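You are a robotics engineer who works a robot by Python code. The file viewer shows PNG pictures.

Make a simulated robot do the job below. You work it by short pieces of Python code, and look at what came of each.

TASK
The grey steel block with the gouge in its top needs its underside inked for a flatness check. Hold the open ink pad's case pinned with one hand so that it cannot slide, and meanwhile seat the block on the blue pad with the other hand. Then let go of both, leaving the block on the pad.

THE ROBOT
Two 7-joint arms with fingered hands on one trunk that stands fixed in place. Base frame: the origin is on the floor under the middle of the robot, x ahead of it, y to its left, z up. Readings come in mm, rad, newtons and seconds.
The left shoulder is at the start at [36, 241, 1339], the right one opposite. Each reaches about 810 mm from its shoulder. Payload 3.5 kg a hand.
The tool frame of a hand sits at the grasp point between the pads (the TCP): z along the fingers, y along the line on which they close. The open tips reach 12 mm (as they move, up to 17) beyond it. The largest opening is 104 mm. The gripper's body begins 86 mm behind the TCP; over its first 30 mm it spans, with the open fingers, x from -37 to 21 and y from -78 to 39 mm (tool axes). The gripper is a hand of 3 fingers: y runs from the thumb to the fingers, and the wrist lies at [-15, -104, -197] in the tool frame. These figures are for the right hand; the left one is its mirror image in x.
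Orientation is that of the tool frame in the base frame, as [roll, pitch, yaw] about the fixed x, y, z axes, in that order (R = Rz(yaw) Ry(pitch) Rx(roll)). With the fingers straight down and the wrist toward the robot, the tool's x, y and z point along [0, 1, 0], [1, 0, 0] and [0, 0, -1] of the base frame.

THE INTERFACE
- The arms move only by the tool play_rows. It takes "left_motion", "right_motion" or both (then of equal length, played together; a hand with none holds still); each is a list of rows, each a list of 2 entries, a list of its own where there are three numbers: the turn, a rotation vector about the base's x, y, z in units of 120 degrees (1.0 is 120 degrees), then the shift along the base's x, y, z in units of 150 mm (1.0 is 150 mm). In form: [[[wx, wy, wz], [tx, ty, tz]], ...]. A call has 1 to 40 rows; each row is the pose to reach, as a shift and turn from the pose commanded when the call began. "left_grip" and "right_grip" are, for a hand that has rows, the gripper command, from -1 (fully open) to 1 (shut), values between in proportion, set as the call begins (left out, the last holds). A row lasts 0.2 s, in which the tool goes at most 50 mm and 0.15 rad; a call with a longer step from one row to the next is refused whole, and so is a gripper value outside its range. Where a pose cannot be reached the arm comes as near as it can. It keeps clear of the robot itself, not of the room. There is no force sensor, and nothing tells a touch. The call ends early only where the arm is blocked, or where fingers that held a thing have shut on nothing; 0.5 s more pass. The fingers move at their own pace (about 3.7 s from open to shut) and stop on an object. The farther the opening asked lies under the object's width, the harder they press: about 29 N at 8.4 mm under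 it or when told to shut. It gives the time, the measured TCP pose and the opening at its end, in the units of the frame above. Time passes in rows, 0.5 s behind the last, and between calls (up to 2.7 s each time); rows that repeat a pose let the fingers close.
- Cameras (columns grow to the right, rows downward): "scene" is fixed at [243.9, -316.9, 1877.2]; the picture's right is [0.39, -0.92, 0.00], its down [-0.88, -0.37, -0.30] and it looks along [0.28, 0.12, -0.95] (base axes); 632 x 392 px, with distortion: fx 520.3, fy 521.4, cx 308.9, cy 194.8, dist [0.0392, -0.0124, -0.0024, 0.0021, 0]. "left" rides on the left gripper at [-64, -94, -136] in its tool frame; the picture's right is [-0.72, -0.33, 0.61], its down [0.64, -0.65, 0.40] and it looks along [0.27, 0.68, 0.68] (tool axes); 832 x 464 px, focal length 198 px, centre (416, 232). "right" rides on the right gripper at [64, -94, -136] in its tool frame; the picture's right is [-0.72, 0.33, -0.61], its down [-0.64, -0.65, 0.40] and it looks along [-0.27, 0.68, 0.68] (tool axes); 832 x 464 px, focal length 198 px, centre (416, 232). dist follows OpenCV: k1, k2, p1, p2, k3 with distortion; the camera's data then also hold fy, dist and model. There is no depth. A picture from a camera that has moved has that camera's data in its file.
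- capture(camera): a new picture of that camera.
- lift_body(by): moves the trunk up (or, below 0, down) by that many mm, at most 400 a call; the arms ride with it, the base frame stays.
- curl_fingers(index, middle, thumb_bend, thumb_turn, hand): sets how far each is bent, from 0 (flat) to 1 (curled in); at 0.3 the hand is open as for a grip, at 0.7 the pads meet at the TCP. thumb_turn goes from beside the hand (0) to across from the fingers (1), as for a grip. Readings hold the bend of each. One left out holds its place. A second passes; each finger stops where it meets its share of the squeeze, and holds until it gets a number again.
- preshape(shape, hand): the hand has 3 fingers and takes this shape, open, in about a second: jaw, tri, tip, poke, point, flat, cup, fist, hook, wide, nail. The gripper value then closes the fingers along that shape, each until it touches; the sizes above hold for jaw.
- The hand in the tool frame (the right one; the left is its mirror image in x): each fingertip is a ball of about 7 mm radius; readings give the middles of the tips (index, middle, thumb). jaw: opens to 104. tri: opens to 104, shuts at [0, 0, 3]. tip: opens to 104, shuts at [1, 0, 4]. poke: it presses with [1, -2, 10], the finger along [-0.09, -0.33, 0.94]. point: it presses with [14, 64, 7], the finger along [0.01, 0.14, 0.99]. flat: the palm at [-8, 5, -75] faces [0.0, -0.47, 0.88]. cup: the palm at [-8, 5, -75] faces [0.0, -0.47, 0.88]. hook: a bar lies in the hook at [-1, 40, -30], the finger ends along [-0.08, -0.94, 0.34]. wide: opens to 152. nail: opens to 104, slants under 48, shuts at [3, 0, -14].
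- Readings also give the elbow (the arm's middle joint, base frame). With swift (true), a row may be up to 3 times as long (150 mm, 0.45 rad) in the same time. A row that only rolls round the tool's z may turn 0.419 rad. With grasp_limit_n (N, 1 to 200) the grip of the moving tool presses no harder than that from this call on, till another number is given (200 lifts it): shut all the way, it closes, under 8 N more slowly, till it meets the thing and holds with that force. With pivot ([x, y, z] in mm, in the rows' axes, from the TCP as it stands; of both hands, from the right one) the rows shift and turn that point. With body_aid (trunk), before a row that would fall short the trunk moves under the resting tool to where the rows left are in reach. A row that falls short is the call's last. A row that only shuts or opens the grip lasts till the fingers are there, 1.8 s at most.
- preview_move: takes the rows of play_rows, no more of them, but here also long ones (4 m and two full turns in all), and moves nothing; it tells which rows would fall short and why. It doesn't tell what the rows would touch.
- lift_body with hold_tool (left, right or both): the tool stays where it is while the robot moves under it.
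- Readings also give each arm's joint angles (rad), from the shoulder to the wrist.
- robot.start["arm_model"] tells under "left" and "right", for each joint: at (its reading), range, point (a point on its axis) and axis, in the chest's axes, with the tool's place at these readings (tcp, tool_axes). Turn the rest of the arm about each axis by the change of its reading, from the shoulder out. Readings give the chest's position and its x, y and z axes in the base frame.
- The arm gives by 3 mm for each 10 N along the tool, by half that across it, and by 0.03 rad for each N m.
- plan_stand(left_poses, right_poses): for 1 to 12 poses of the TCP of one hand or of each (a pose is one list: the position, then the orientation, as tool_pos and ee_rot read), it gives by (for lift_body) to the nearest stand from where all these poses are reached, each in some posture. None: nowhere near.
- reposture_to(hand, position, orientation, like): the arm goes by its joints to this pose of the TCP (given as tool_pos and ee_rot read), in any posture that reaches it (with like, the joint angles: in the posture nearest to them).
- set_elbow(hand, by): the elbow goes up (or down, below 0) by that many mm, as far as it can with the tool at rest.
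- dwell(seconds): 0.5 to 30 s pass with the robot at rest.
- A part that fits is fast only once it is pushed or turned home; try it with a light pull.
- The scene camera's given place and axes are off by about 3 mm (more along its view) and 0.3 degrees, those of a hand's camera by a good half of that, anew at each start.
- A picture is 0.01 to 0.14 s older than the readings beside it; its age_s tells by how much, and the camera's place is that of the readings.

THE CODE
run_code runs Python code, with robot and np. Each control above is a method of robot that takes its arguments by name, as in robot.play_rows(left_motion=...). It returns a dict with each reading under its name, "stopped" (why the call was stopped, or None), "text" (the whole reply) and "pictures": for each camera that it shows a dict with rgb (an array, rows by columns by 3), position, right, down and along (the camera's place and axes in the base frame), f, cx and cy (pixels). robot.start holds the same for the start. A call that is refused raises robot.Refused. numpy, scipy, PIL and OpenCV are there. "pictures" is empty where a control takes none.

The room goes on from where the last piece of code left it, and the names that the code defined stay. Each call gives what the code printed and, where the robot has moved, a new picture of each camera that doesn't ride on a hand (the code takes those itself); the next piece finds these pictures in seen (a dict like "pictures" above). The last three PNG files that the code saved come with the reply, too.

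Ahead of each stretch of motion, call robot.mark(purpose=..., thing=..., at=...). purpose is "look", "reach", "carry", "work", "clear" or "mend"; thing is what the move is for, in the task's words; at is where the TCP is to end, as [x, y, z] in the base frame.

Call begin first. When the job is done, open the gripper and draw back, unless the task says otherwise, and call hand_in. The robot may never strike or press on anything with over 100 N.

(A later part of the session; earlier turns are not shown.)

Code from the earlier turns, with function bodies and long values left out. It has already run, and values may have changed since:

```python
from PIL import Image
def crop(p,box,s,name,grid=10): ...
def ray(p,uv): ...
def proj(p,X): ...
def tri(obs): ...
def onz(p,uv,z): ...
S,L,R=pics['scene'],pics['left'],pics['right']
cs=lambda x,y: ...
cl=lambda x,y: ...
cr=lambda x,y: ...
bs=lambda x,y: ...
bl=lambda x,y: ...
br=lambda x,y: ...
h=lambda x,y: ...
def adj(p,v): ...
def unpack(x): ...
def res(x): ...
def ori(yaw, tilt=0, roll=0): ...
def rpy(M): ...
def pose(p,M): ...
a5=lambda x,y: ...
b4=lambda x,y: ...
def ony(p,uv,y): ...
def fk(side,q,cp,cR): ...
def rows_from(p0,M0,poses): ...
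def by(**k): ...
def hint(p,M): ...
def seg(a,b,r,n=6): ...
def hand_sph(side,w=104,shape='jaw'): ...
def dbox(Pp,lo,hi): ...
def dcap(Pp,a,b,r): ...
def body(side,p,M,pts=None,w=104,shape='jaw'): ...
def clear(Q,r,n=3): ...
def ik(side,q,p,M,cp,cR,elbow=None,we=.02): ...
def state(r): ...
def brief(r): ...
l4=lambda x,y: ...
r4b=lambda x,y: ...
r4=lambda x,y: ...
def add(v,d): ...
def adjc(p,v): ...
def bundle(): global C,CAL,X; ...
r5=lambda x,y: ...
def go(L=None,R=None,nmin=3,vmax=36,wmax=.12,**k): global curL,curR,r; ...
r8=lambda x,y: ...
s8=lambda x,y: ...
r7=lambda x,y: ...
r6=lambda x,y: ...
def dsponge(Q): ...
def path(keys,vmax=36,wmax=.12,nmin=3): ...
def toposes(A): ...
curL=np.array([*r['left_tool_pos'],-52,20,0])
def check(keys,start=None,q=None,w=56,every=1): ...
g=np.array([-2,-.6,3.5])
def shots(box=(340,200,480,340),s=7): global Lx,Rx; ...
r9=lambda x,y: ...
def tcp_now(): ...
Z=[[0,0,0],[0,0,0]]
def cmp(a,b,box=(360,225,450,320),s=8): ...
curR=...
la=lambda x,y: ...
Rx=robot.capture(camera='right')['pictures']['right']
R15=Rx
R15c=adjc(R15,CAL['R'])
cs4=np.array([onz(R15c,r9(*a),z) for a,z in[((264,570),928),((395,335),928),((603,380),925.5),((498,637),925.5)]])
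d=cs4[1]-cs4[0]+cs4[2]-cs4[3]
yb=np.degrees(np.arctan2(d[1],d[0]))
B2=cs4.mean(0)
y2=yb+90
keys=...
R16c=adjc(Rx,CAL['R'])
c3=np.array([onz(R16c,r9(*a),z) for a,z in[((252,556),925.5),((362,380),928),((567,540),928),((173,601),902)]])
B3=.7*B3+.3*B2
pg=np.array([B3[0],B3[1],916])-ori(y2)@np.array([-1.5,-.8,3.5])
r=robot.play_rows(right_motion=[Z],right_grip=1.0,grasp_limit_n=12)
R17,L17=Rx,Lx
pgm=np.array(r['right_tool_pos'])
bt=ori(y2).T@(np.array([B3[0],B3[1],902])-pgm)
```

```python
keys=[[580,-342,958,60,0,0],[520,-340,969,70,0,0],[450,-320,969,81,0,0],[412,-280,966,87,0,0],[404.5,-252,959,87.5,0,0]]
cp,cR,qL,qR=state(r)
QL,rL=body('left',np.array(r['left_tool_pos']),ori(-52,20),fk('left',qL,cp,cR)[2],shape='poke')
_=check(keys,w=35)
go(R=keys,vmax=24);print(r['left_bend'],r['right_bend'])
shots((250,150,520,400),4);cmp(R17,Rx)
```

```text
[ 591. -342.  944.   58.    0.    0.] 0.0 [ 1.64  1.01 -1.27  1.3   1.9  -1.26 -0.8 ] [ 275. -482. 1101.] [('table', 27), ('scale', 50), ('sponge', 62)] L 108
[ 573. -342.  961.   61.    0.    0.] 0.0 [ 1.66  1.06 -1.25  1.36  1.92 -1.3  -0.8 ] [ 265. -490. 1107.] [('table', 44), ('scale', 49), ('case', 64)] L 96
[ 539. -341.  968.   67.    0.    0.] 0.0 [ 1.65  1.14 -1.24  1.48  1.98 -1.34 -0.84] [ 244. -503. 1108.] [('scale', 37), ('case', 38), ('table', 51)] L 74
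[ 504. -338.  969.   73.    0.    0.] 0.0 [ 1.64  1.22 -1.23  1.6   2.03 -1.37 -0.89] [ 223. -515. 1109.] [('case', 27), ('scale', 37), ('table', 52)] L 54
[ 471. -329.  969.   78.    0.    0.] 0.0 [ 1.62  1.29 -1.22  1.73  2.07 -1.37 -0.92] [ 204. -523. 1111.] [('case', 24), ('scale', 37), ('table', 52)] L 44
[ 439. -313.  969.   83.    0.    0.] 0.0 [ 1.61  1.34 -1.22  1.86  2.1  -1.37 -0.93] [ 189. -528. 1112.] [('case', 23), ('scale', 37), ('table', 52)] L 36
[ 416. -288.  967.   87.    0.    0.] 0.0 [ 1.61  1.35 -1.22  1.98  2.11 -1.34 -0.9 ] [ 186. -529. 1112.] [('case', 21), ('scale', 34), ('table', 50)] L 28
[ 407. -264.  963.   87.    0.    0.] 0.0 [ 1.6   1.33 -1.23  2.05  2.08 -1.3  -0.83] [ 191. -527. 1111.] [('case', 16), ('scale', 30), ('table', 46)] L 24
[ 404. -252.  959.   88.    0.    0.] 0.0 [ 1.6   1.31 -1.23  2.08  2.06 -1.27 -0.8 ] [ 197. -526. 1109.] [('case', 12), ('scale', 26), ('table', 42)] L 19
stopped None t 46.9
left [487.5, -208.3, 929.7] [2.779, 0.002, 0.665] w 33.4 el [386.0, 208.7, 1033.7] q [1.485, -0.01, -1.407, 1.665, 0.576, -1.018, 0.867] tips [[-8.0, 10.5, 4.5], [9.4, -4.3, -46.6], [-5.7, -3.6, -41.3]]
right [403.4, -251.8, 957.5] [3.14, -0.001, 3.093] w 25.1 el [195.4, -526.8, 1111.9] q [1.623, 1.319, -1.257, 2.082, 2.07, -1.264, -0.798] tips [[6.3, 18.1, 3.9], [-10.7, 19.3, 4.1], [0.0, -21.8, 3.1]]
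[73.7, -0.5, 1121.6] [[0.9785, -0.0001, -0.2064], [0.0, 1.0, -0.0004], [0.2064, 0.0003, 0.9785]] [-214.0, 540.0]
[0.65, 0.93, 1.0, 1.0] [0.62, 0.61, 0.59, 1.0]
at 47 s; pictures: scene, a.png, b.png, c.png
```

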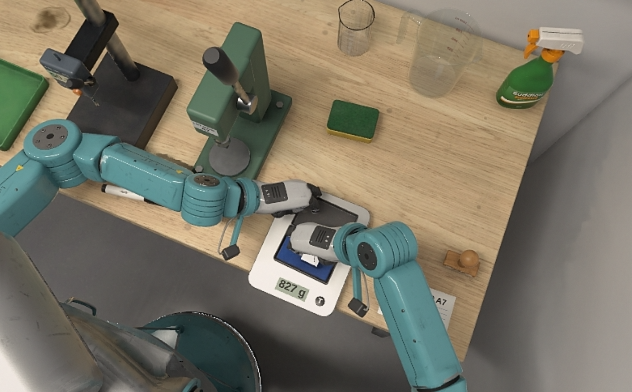

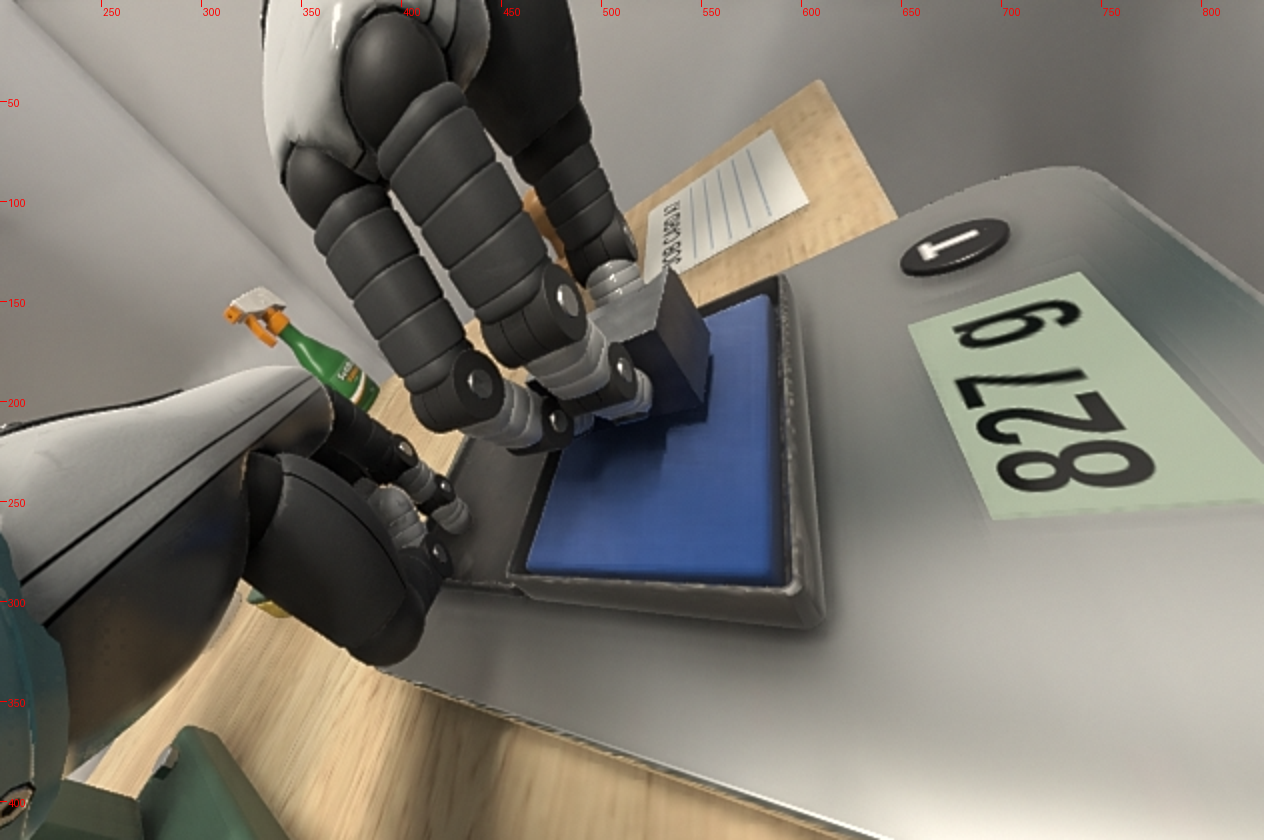

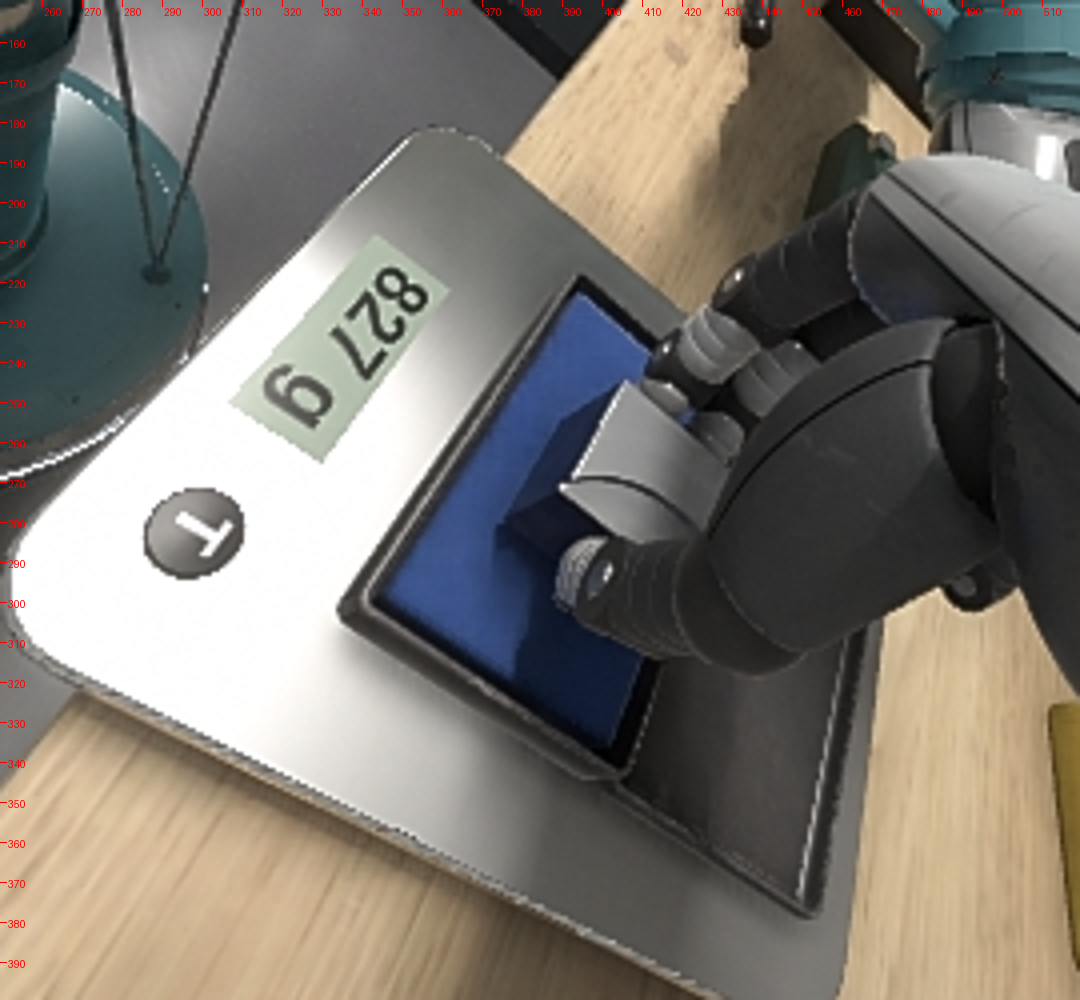

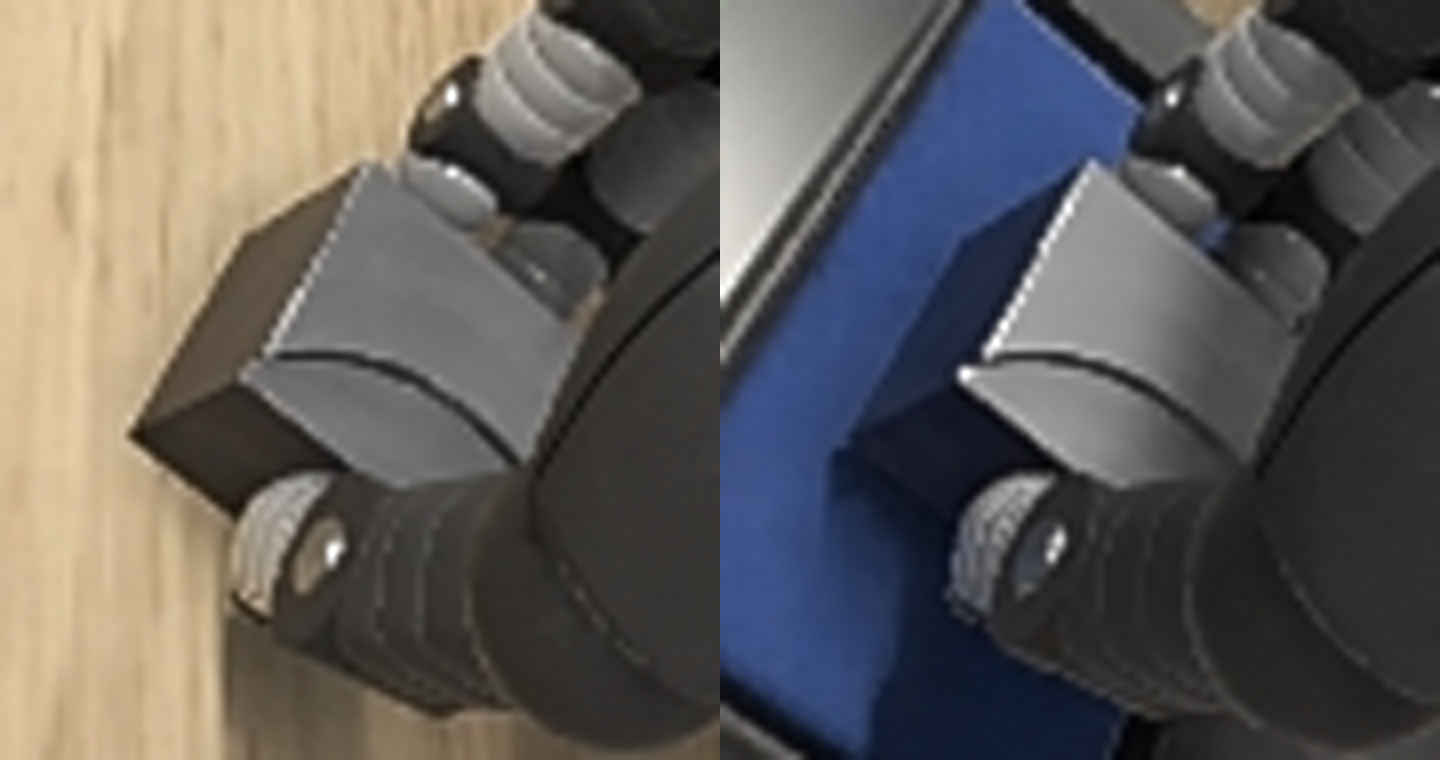

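```python
R18,L18=Rx,Lx;R18c=adjc(R18,CAL['R']);r18=lambda x,y:(250+x/4,150+y/4)
c3=np.array([onz(R18c,r18(*a),930.7) for a in[(581,292),(378,598),(610,749)]]);pc=(c3[0]+c3[2])/2;print(c3,pc,tcp_now())
assert abs(pc[0]-405)<4
now=tcp_now()
dx=pc[0]-now[0];dy=-247-now[1];dz=930.7+16.4-1.0-now[2];print(dx,dy,dz)
rows=[[[0,0,0],[dx*a/150,dy*a/150,dz*b/150]] for a,b in[(.5,.15),(.9,.35),(1,.55),(1,.72),(1,.85),(1,.94),(1,1)]]
robot.mark(purpose='carry',thing='grey steel block',at=[round(float(pc[0])),-247,947])
r=robot.play_rows(right_motion=[[a,[float(v) for v in b]] for a,b in rows]);brief(r);curR[:3]+=[dx,dy,dz]
shots((250,150,520,400),4);cmp(R17,Rx)
```

```text
[[ 377.55 -191.36  930.7 ]
 [ 371.46 -292.58  930.7 ]
 [ 434.84 -294.76  930.7 ]] [ 406.2  -243.06  930.7 ] [ 403.48 -251.87  957.59]
2.7181798080509907 4.872412457707327 -11.486928120958623
stopped None t 48.5
left [487.4, -208.2, 929.6] [2.779, 0.002, 0.664] w 33.5 el [386.0, 208.7, 1033.7] q [1.485, -0.01, -1.407, 1.665, 0.576, -1.016, 0.867] tips [[-8.0, 10.5, 4.5], [9.4, -4.3, -46.6], [-5.7, -3.6, -41.3]]
right [406.9, -246.8, 949.3] [3.138, 0.002, 3.091] w 25.1 el [200.8, -524.7, 1105.2] q [1.602, 1.304, -1.264, 2.079, 2.049, -1.237, -0.799] tips [[5.3, 18.3, 3.7], [-10.7, 19.3, 4.1], [0.0, -21.8, 3.1]]
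[73.4, -0.3, 1121.7] [[0.9785, -0.0001, -0.2061], [0.0, 1.0, -0.0005], [0.2061, 0.0005, 0.9785]] [-214.0, 540.0]
at 49 s; pictures: scene, a.png, b.png, c.png
```

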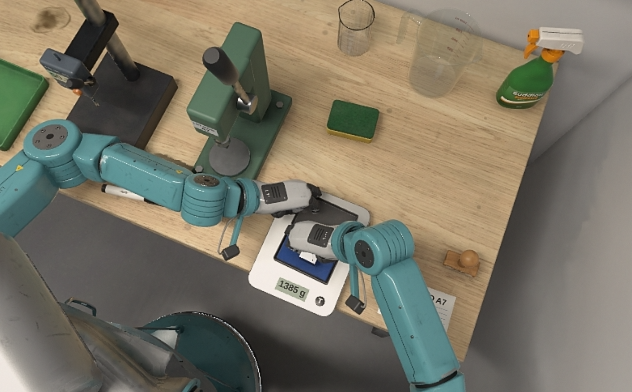

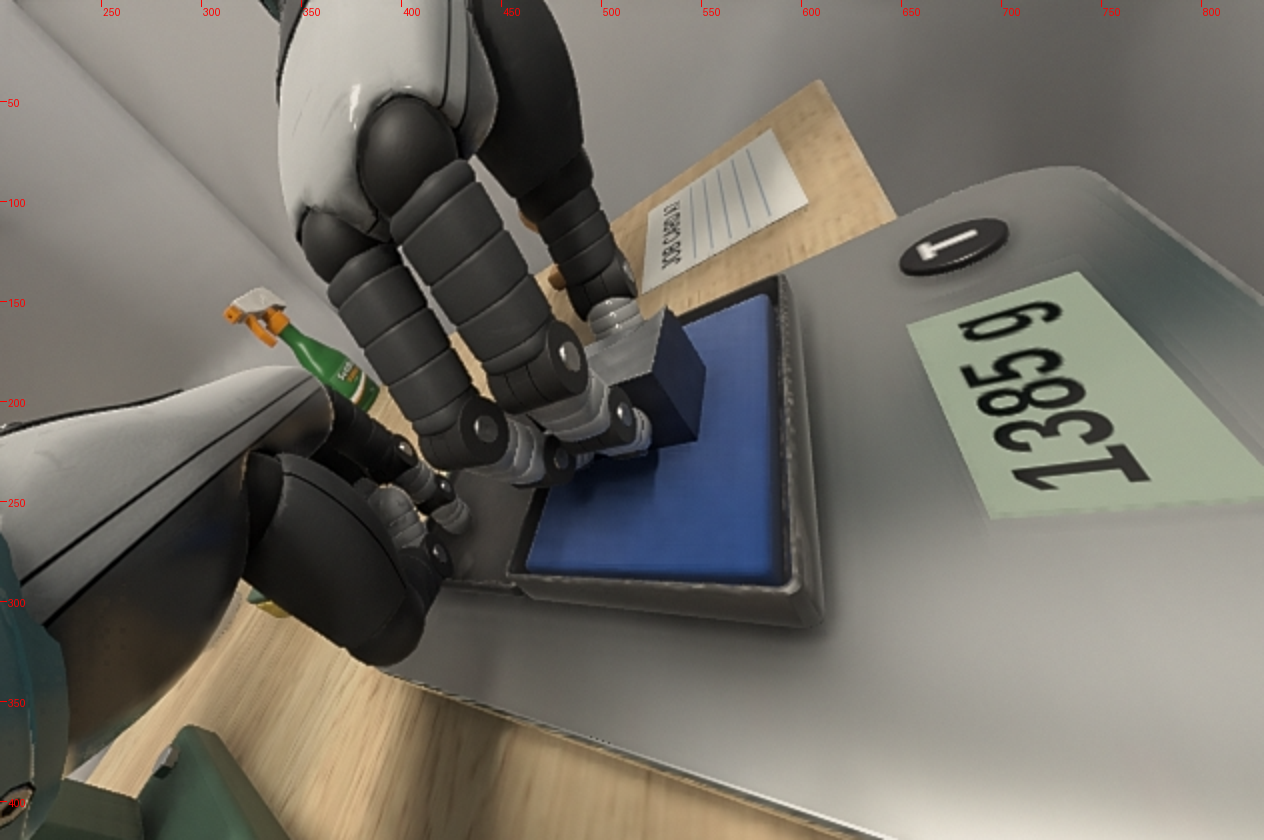

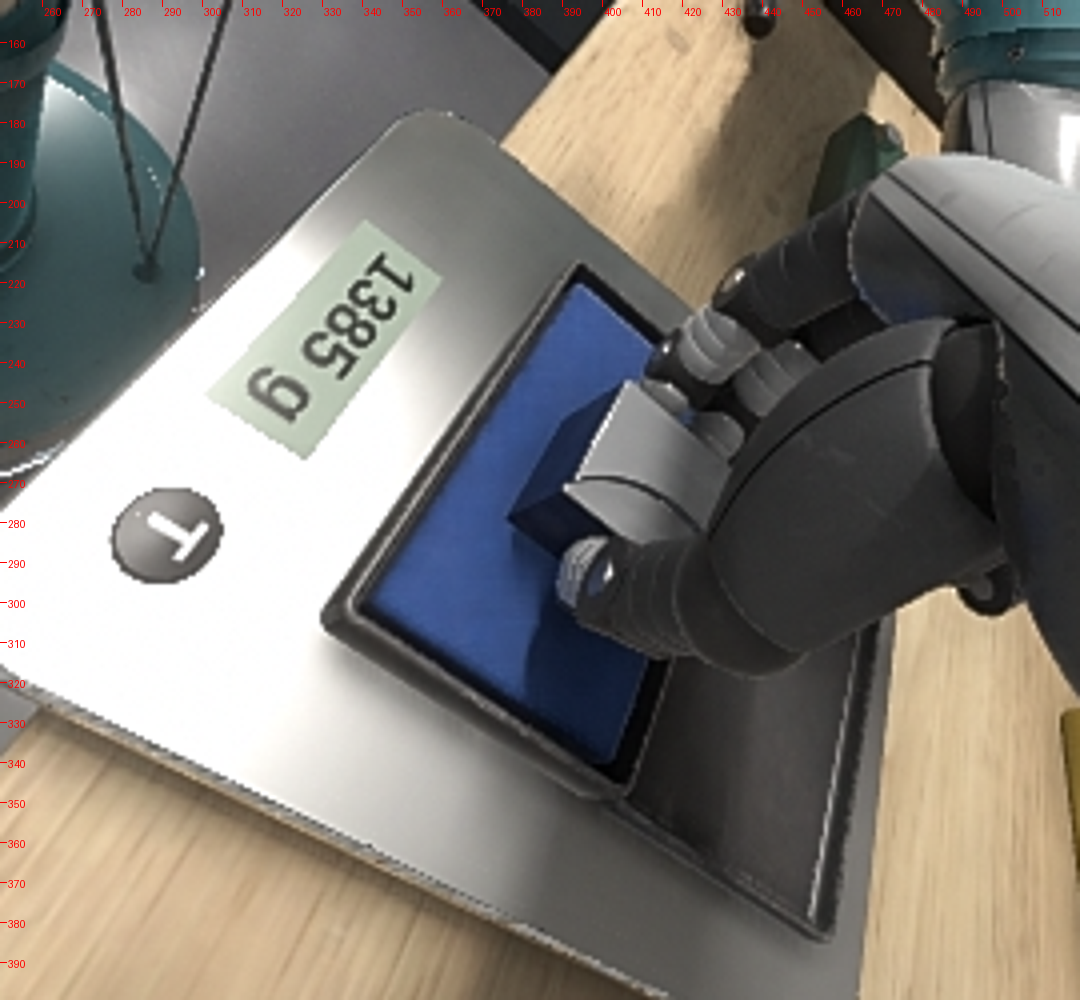

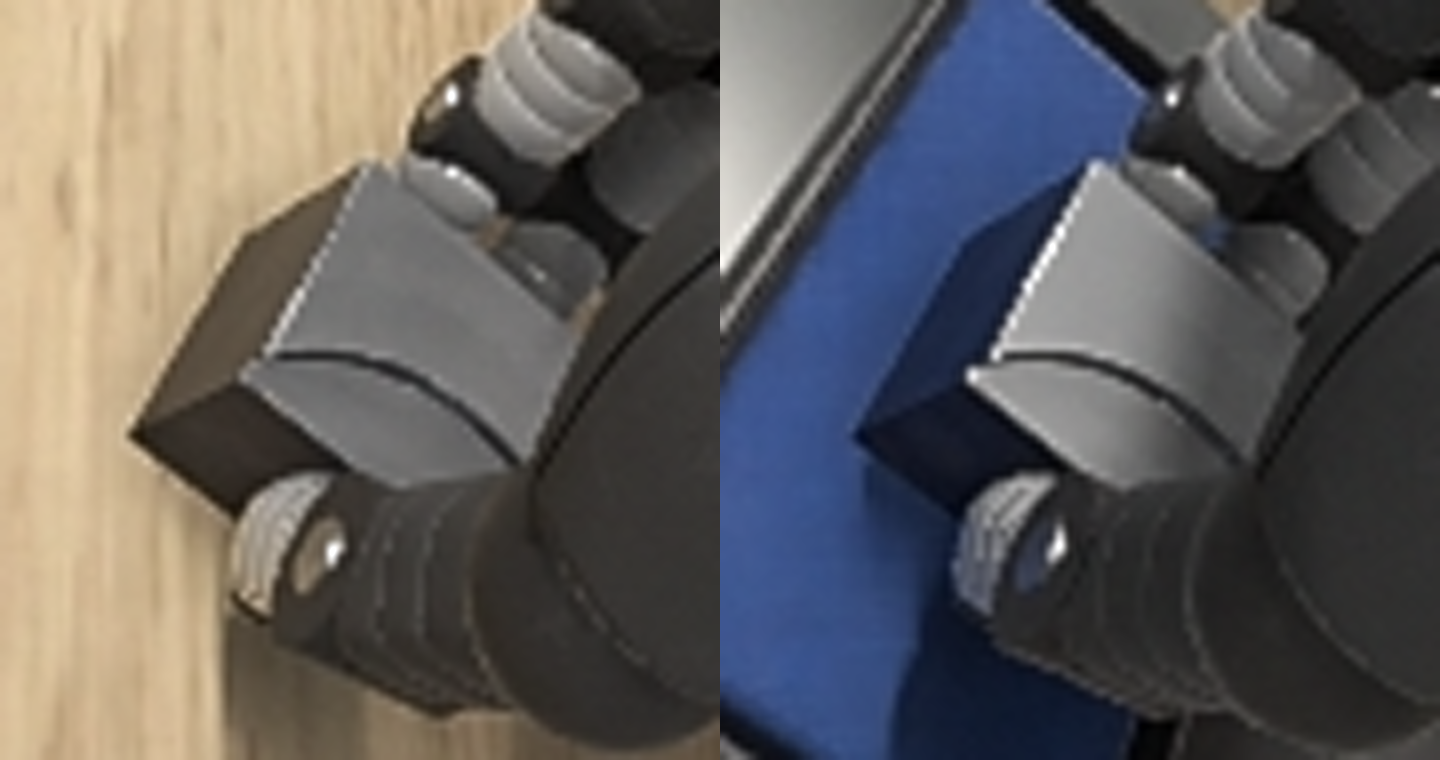

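```python
robot.mark(purpose='clear',thing='grey steel block',at=[410,-340,1060])
r=robot.play_rows(right_motion=[Z],right_grip=0.1);brief(r)
if r['right_gripper_width']>40:
    x,y,z=curR[:3]
    go(R=[[x,y,z+14,87.5,0,0],[x,y-1,z+34,87.5,0,0],[408,-285,1030,85,0,0],[410,-340,1060,80,0,0]],vmax=28)
    shots((200,150,520,420),4)
```

```text
stopped None t 49.9
left [487.5, -208.3, 929.7] [2.78, 0.002, 0.666] w 33.5 el [386.0, 208.7, 1033.7] q [1.485, -0.01, -1.407, 1.665, 0.576, -1.018, 0.866] tips [[-8.0, 10.5, 4.5], [9.4, -4.3, -46.6], [-5.7, -3.6, -41.3]]
right [406.7, -245.2, 946.8] [3.139, 0.0, 3.093] w 46.6 el [197.0, -520.0, 1102.3] q [1.597, 1.307, -1.267, 2.082, 2.046, -1.234, -0.801] tips [[6.0, 30.2, 4.7], [-10.8, 31.0, 4.2], [0.0, -32.0, 2.8]]
[73.5, -0.4, 1121.6] [[0.9785, -0.0001, -0.2062], [0.0, 1.0, -0.0004], [0.2062, 0.0004, 0.9785]] [-214.0, 540.0]
stopped None t 52.0
left [487.5, -208.3, 929.7] [2.78, 0.002, 0.666] w 33.5 el [386.0, 208.7, 1033.7] q [1.485, -0.01, -1.407, 1.665, 0.576, -1.018, 0.866] tips [[-8.0, 10.5, 4.5], [9.4, -4.3, -46.6], [-5.7, -3.6, -41.3]]
right [409.7, -341.5, 1060.3] [3.138, 0.0, 2.963] w 46.8 el [171.3, -532.4, 1129.9] q [1.763, 1.395, -1.075, 1.827, 2.208, -1.604, -0.799] tips [[6.0, 30.2, 4.7], [-10.8, 31.0, 4.2], [0.0, -32.0, 2.8]]
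[73.5, -0.4, 1121.6] [[0.9785, -0.0001, -0.2062], [0.0, 1.0, -0.0004], [0.2062, 0.0003, 0.9785]] [-214.0, 540.0]
at 52 s; pictures: scene, a.png, b.png
```

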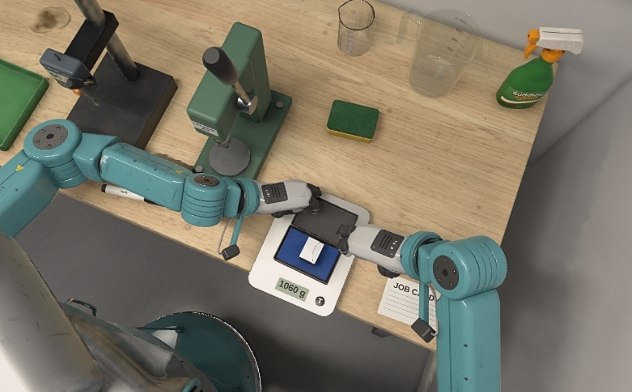

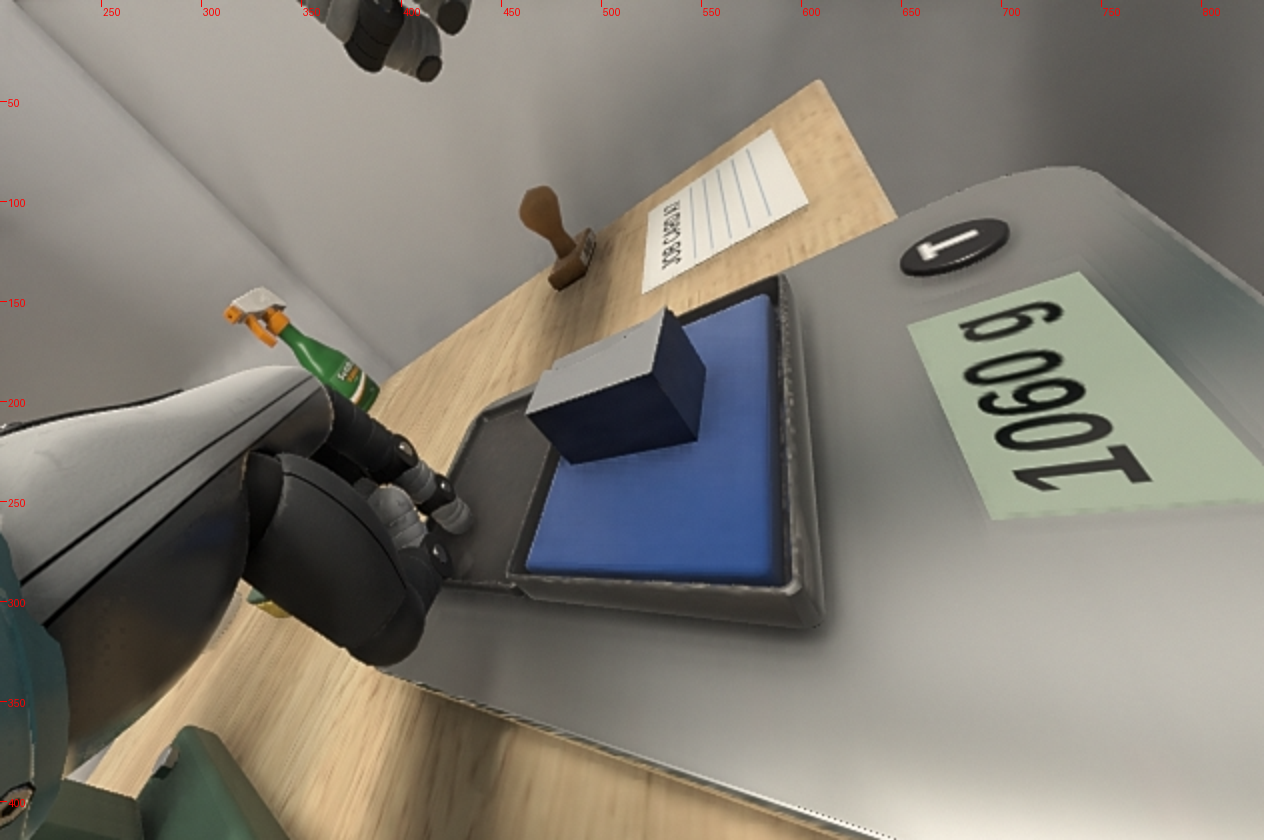

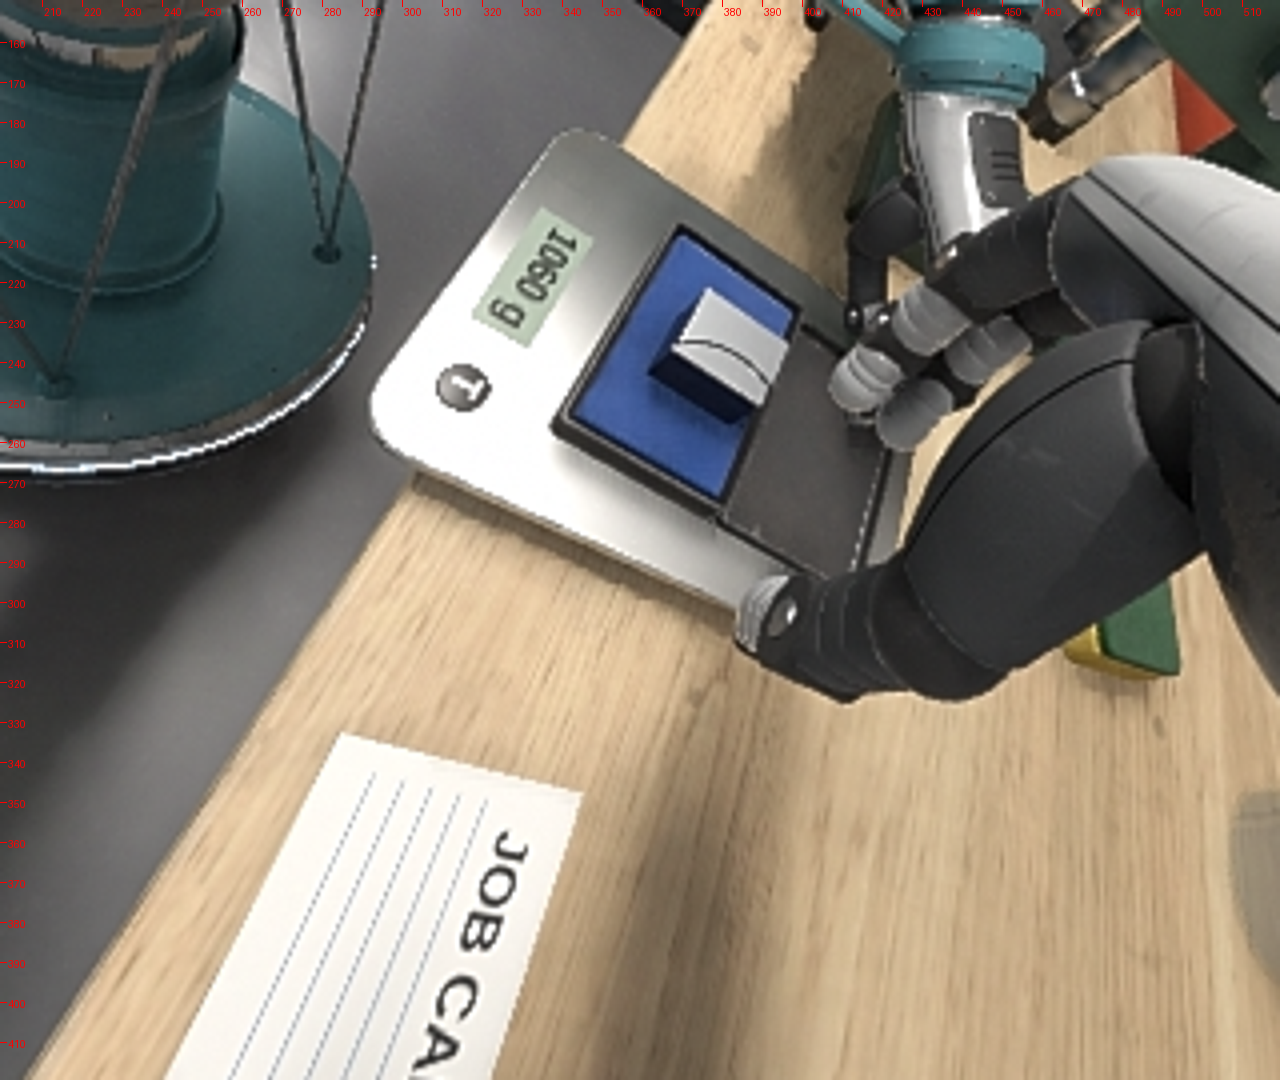

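```python
x,y,z=curL[:3]
robot.mark(purpose='clear',thing="ink pad's case",at=[435,-190,1060])
go(L=[[x,y,z+12,-52,20,0],[x-1,y,z+30,-52,20,0],[465,-202,1015,-51,20,0],[435,-190,1060,-50,20,0]],R=[[410,-375,1070,80,0,0]],vmax=26,right_grip=-1.0)
shots((200,150,520,420),4)
Sf=robot.capture(camera='scene')['pictures']['scene']
Image.fromarray(np.vstack([S['rgb'],Sf['rgb']])).resize((1264,1568),Image.LANCZOS).save('c.png')
```

```text
stopped None t 54.0
left [433.6, -189.3, 1059.7] [2.784, -0.001, 0.693] w 33.8 el [397.1, 209.9, 1128.1] q [1.78, -0.01, -1.264, 1.864, 0.826, -1.295, 1.005] tips [[-9.7, 10.4, 6.1], [9.4, -4.3, -46.6], [-5.7, -3.6, -41.3]]
right [409.1, -375.7, 1068.5] [3.136, -0.002, 2.963] w 101.1 el [166.8, -535.2, 1129.6] q [1.77, 1.408, -1.056, 1.719, 2.215, -1.696, -0.881] tips [[6.2, 58.0, 2.2], [-11.0, 59.2, 4.3], [0.3, -60.3, 1.5]]
[73.6, -0.8, 1122.0] [[0.9785, 0.0, -0.206], [0.0, 1.0, 0.0], [0.206, 0.0, 0.9785]] [-214.0, 540.0]
at 54 s; pictures: scene, a.png, b.png, c.png
```

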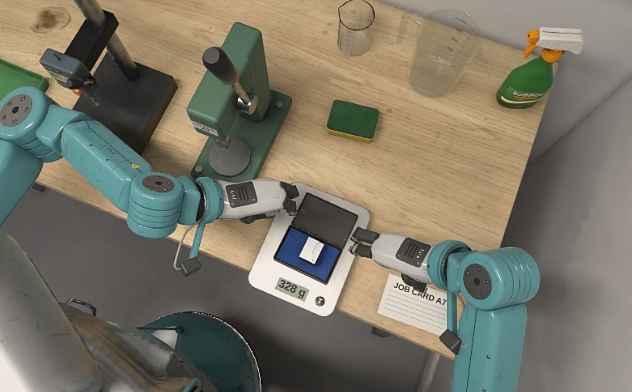

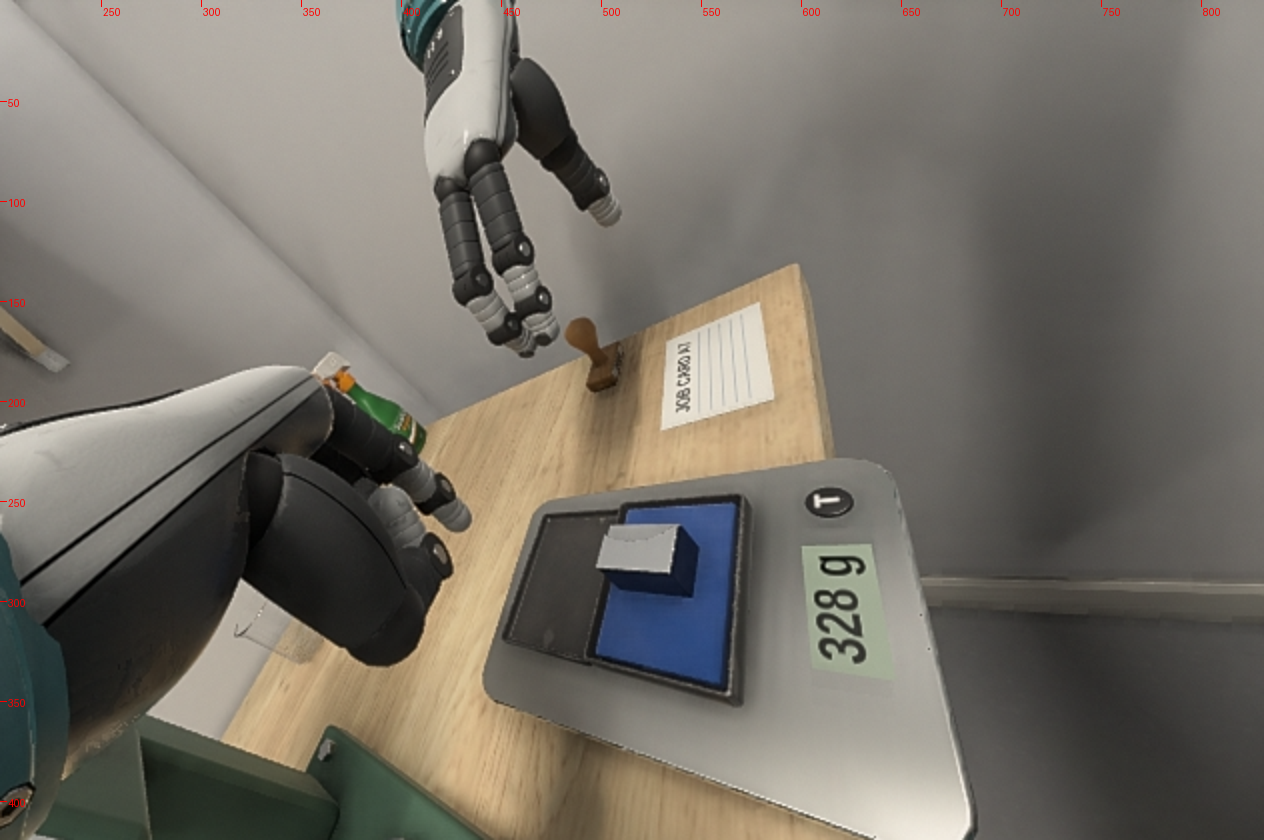

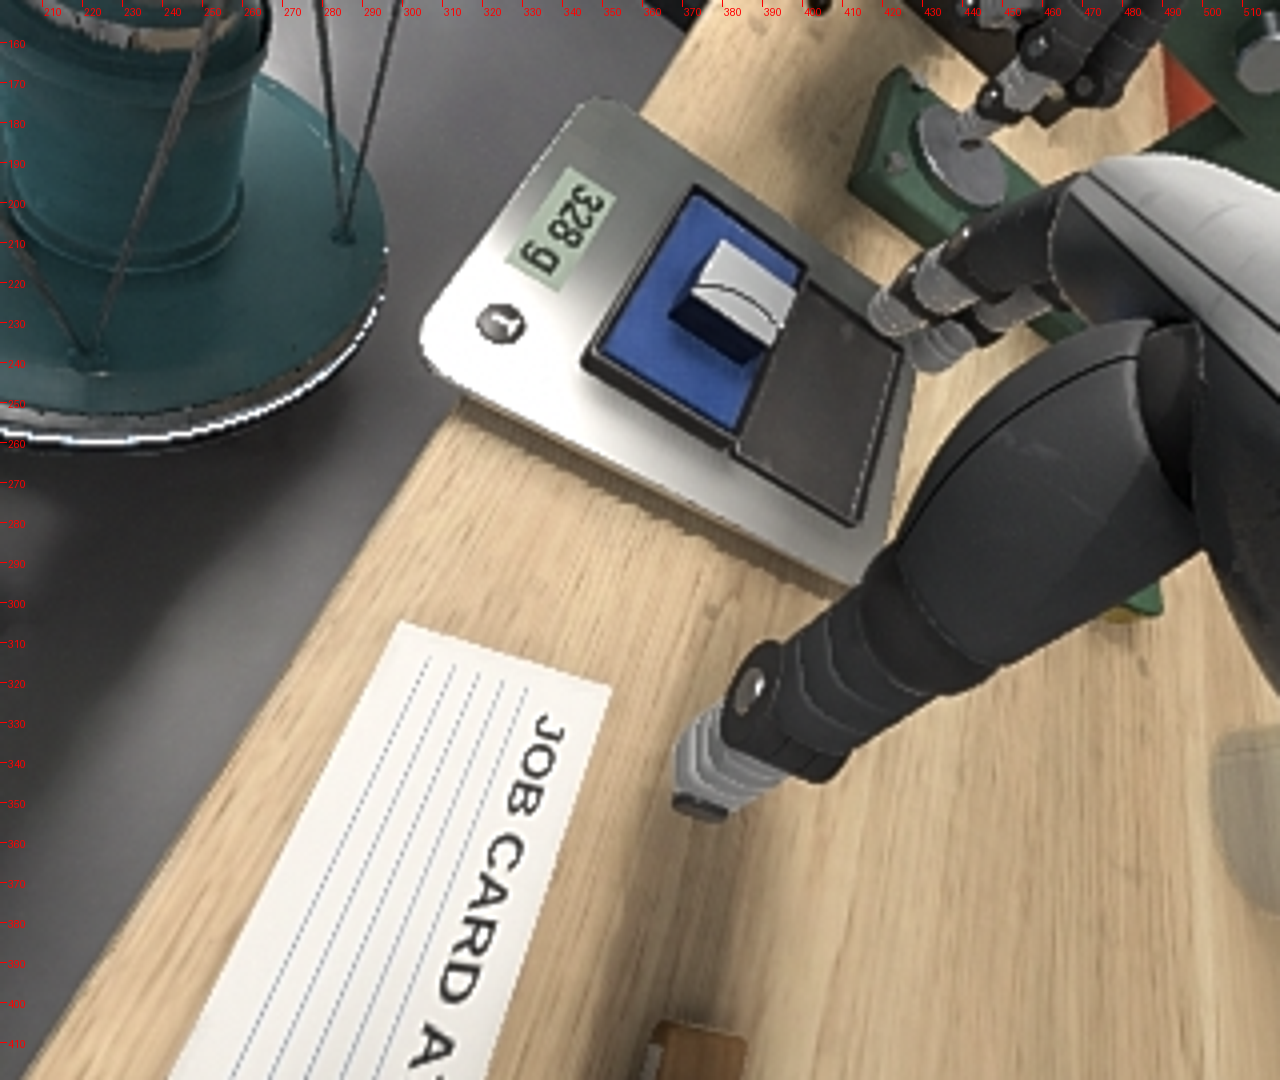

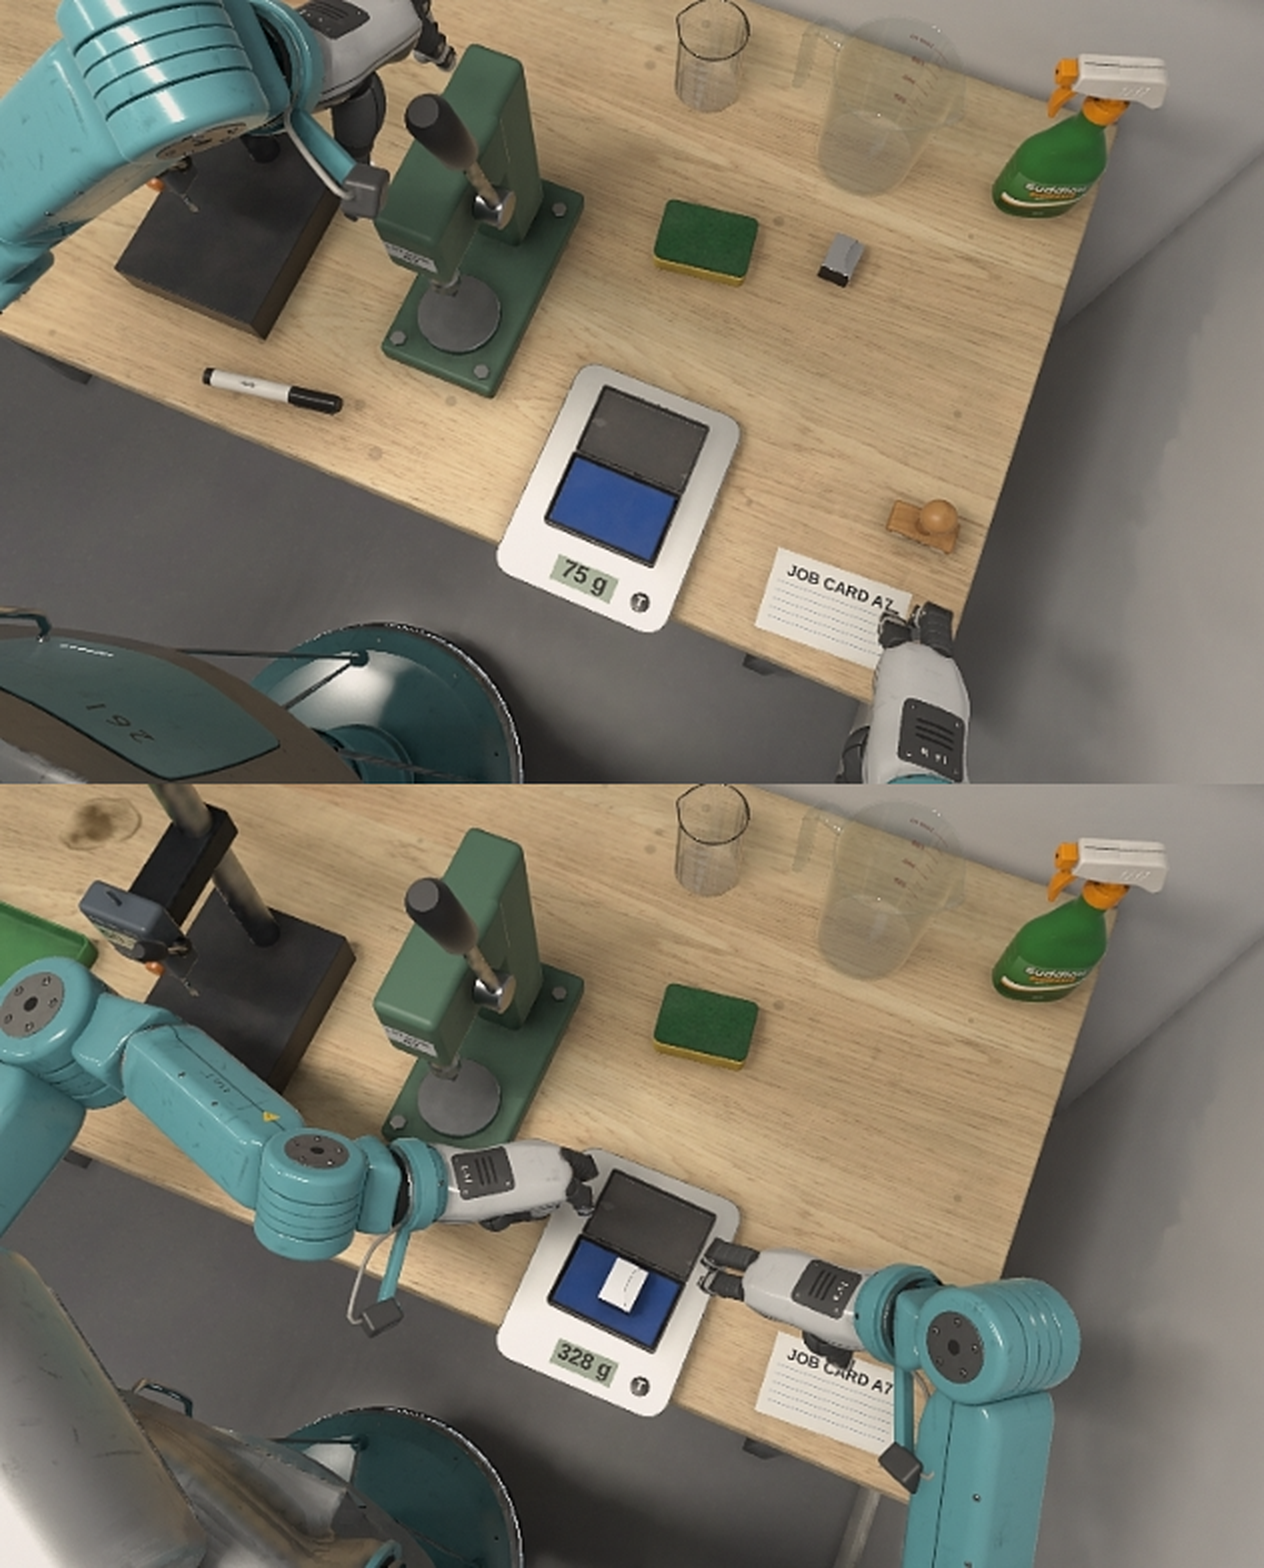

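```python
r=robot.preshape(shape='jaw',hand='left');brief(r)
```

```text
stopped None t 54.9
left [434.0, -189.3, 1059.6] [2.785, -0.001, 0.695] w 95.8 el [395.5, 207.4, 1126.5] q [1.78, -0.01, -1.264, 1.862, 0.826, -1.295, 1.004] tips [[-6.2, 58.0, 2.8], [10.8, 55.0, 3.7], [-0.3, -56.3, 3.4]]
right [409.0, -375.6, 1068.9] [3.136, 0.0, 2.963] w 101.1 el [166.8, -535.2, 1129.6] q [1.772, 1.408, -1.054, 1.719, 2.215, -1.696, -0.88] tips [[6.2, 58.0, 2.2], [-11.0, 59.2, 4.3], [0.3, -60.3, 1.5]]
[73.7, -0.8, 1122.0] [[0.9785, 0.0, -0.2061], [0.0, 1.0, 0.0], [0.2061, 0.0, 0.9785]] [-214.0, 540.0]
at 55 s; pictures: scene
```

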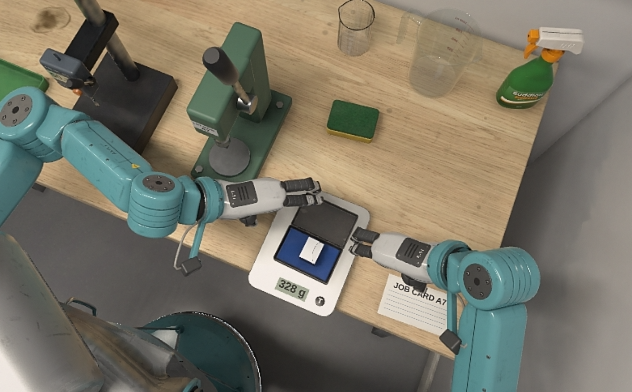

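Request:
hand_in()

```text
Handed in.
```

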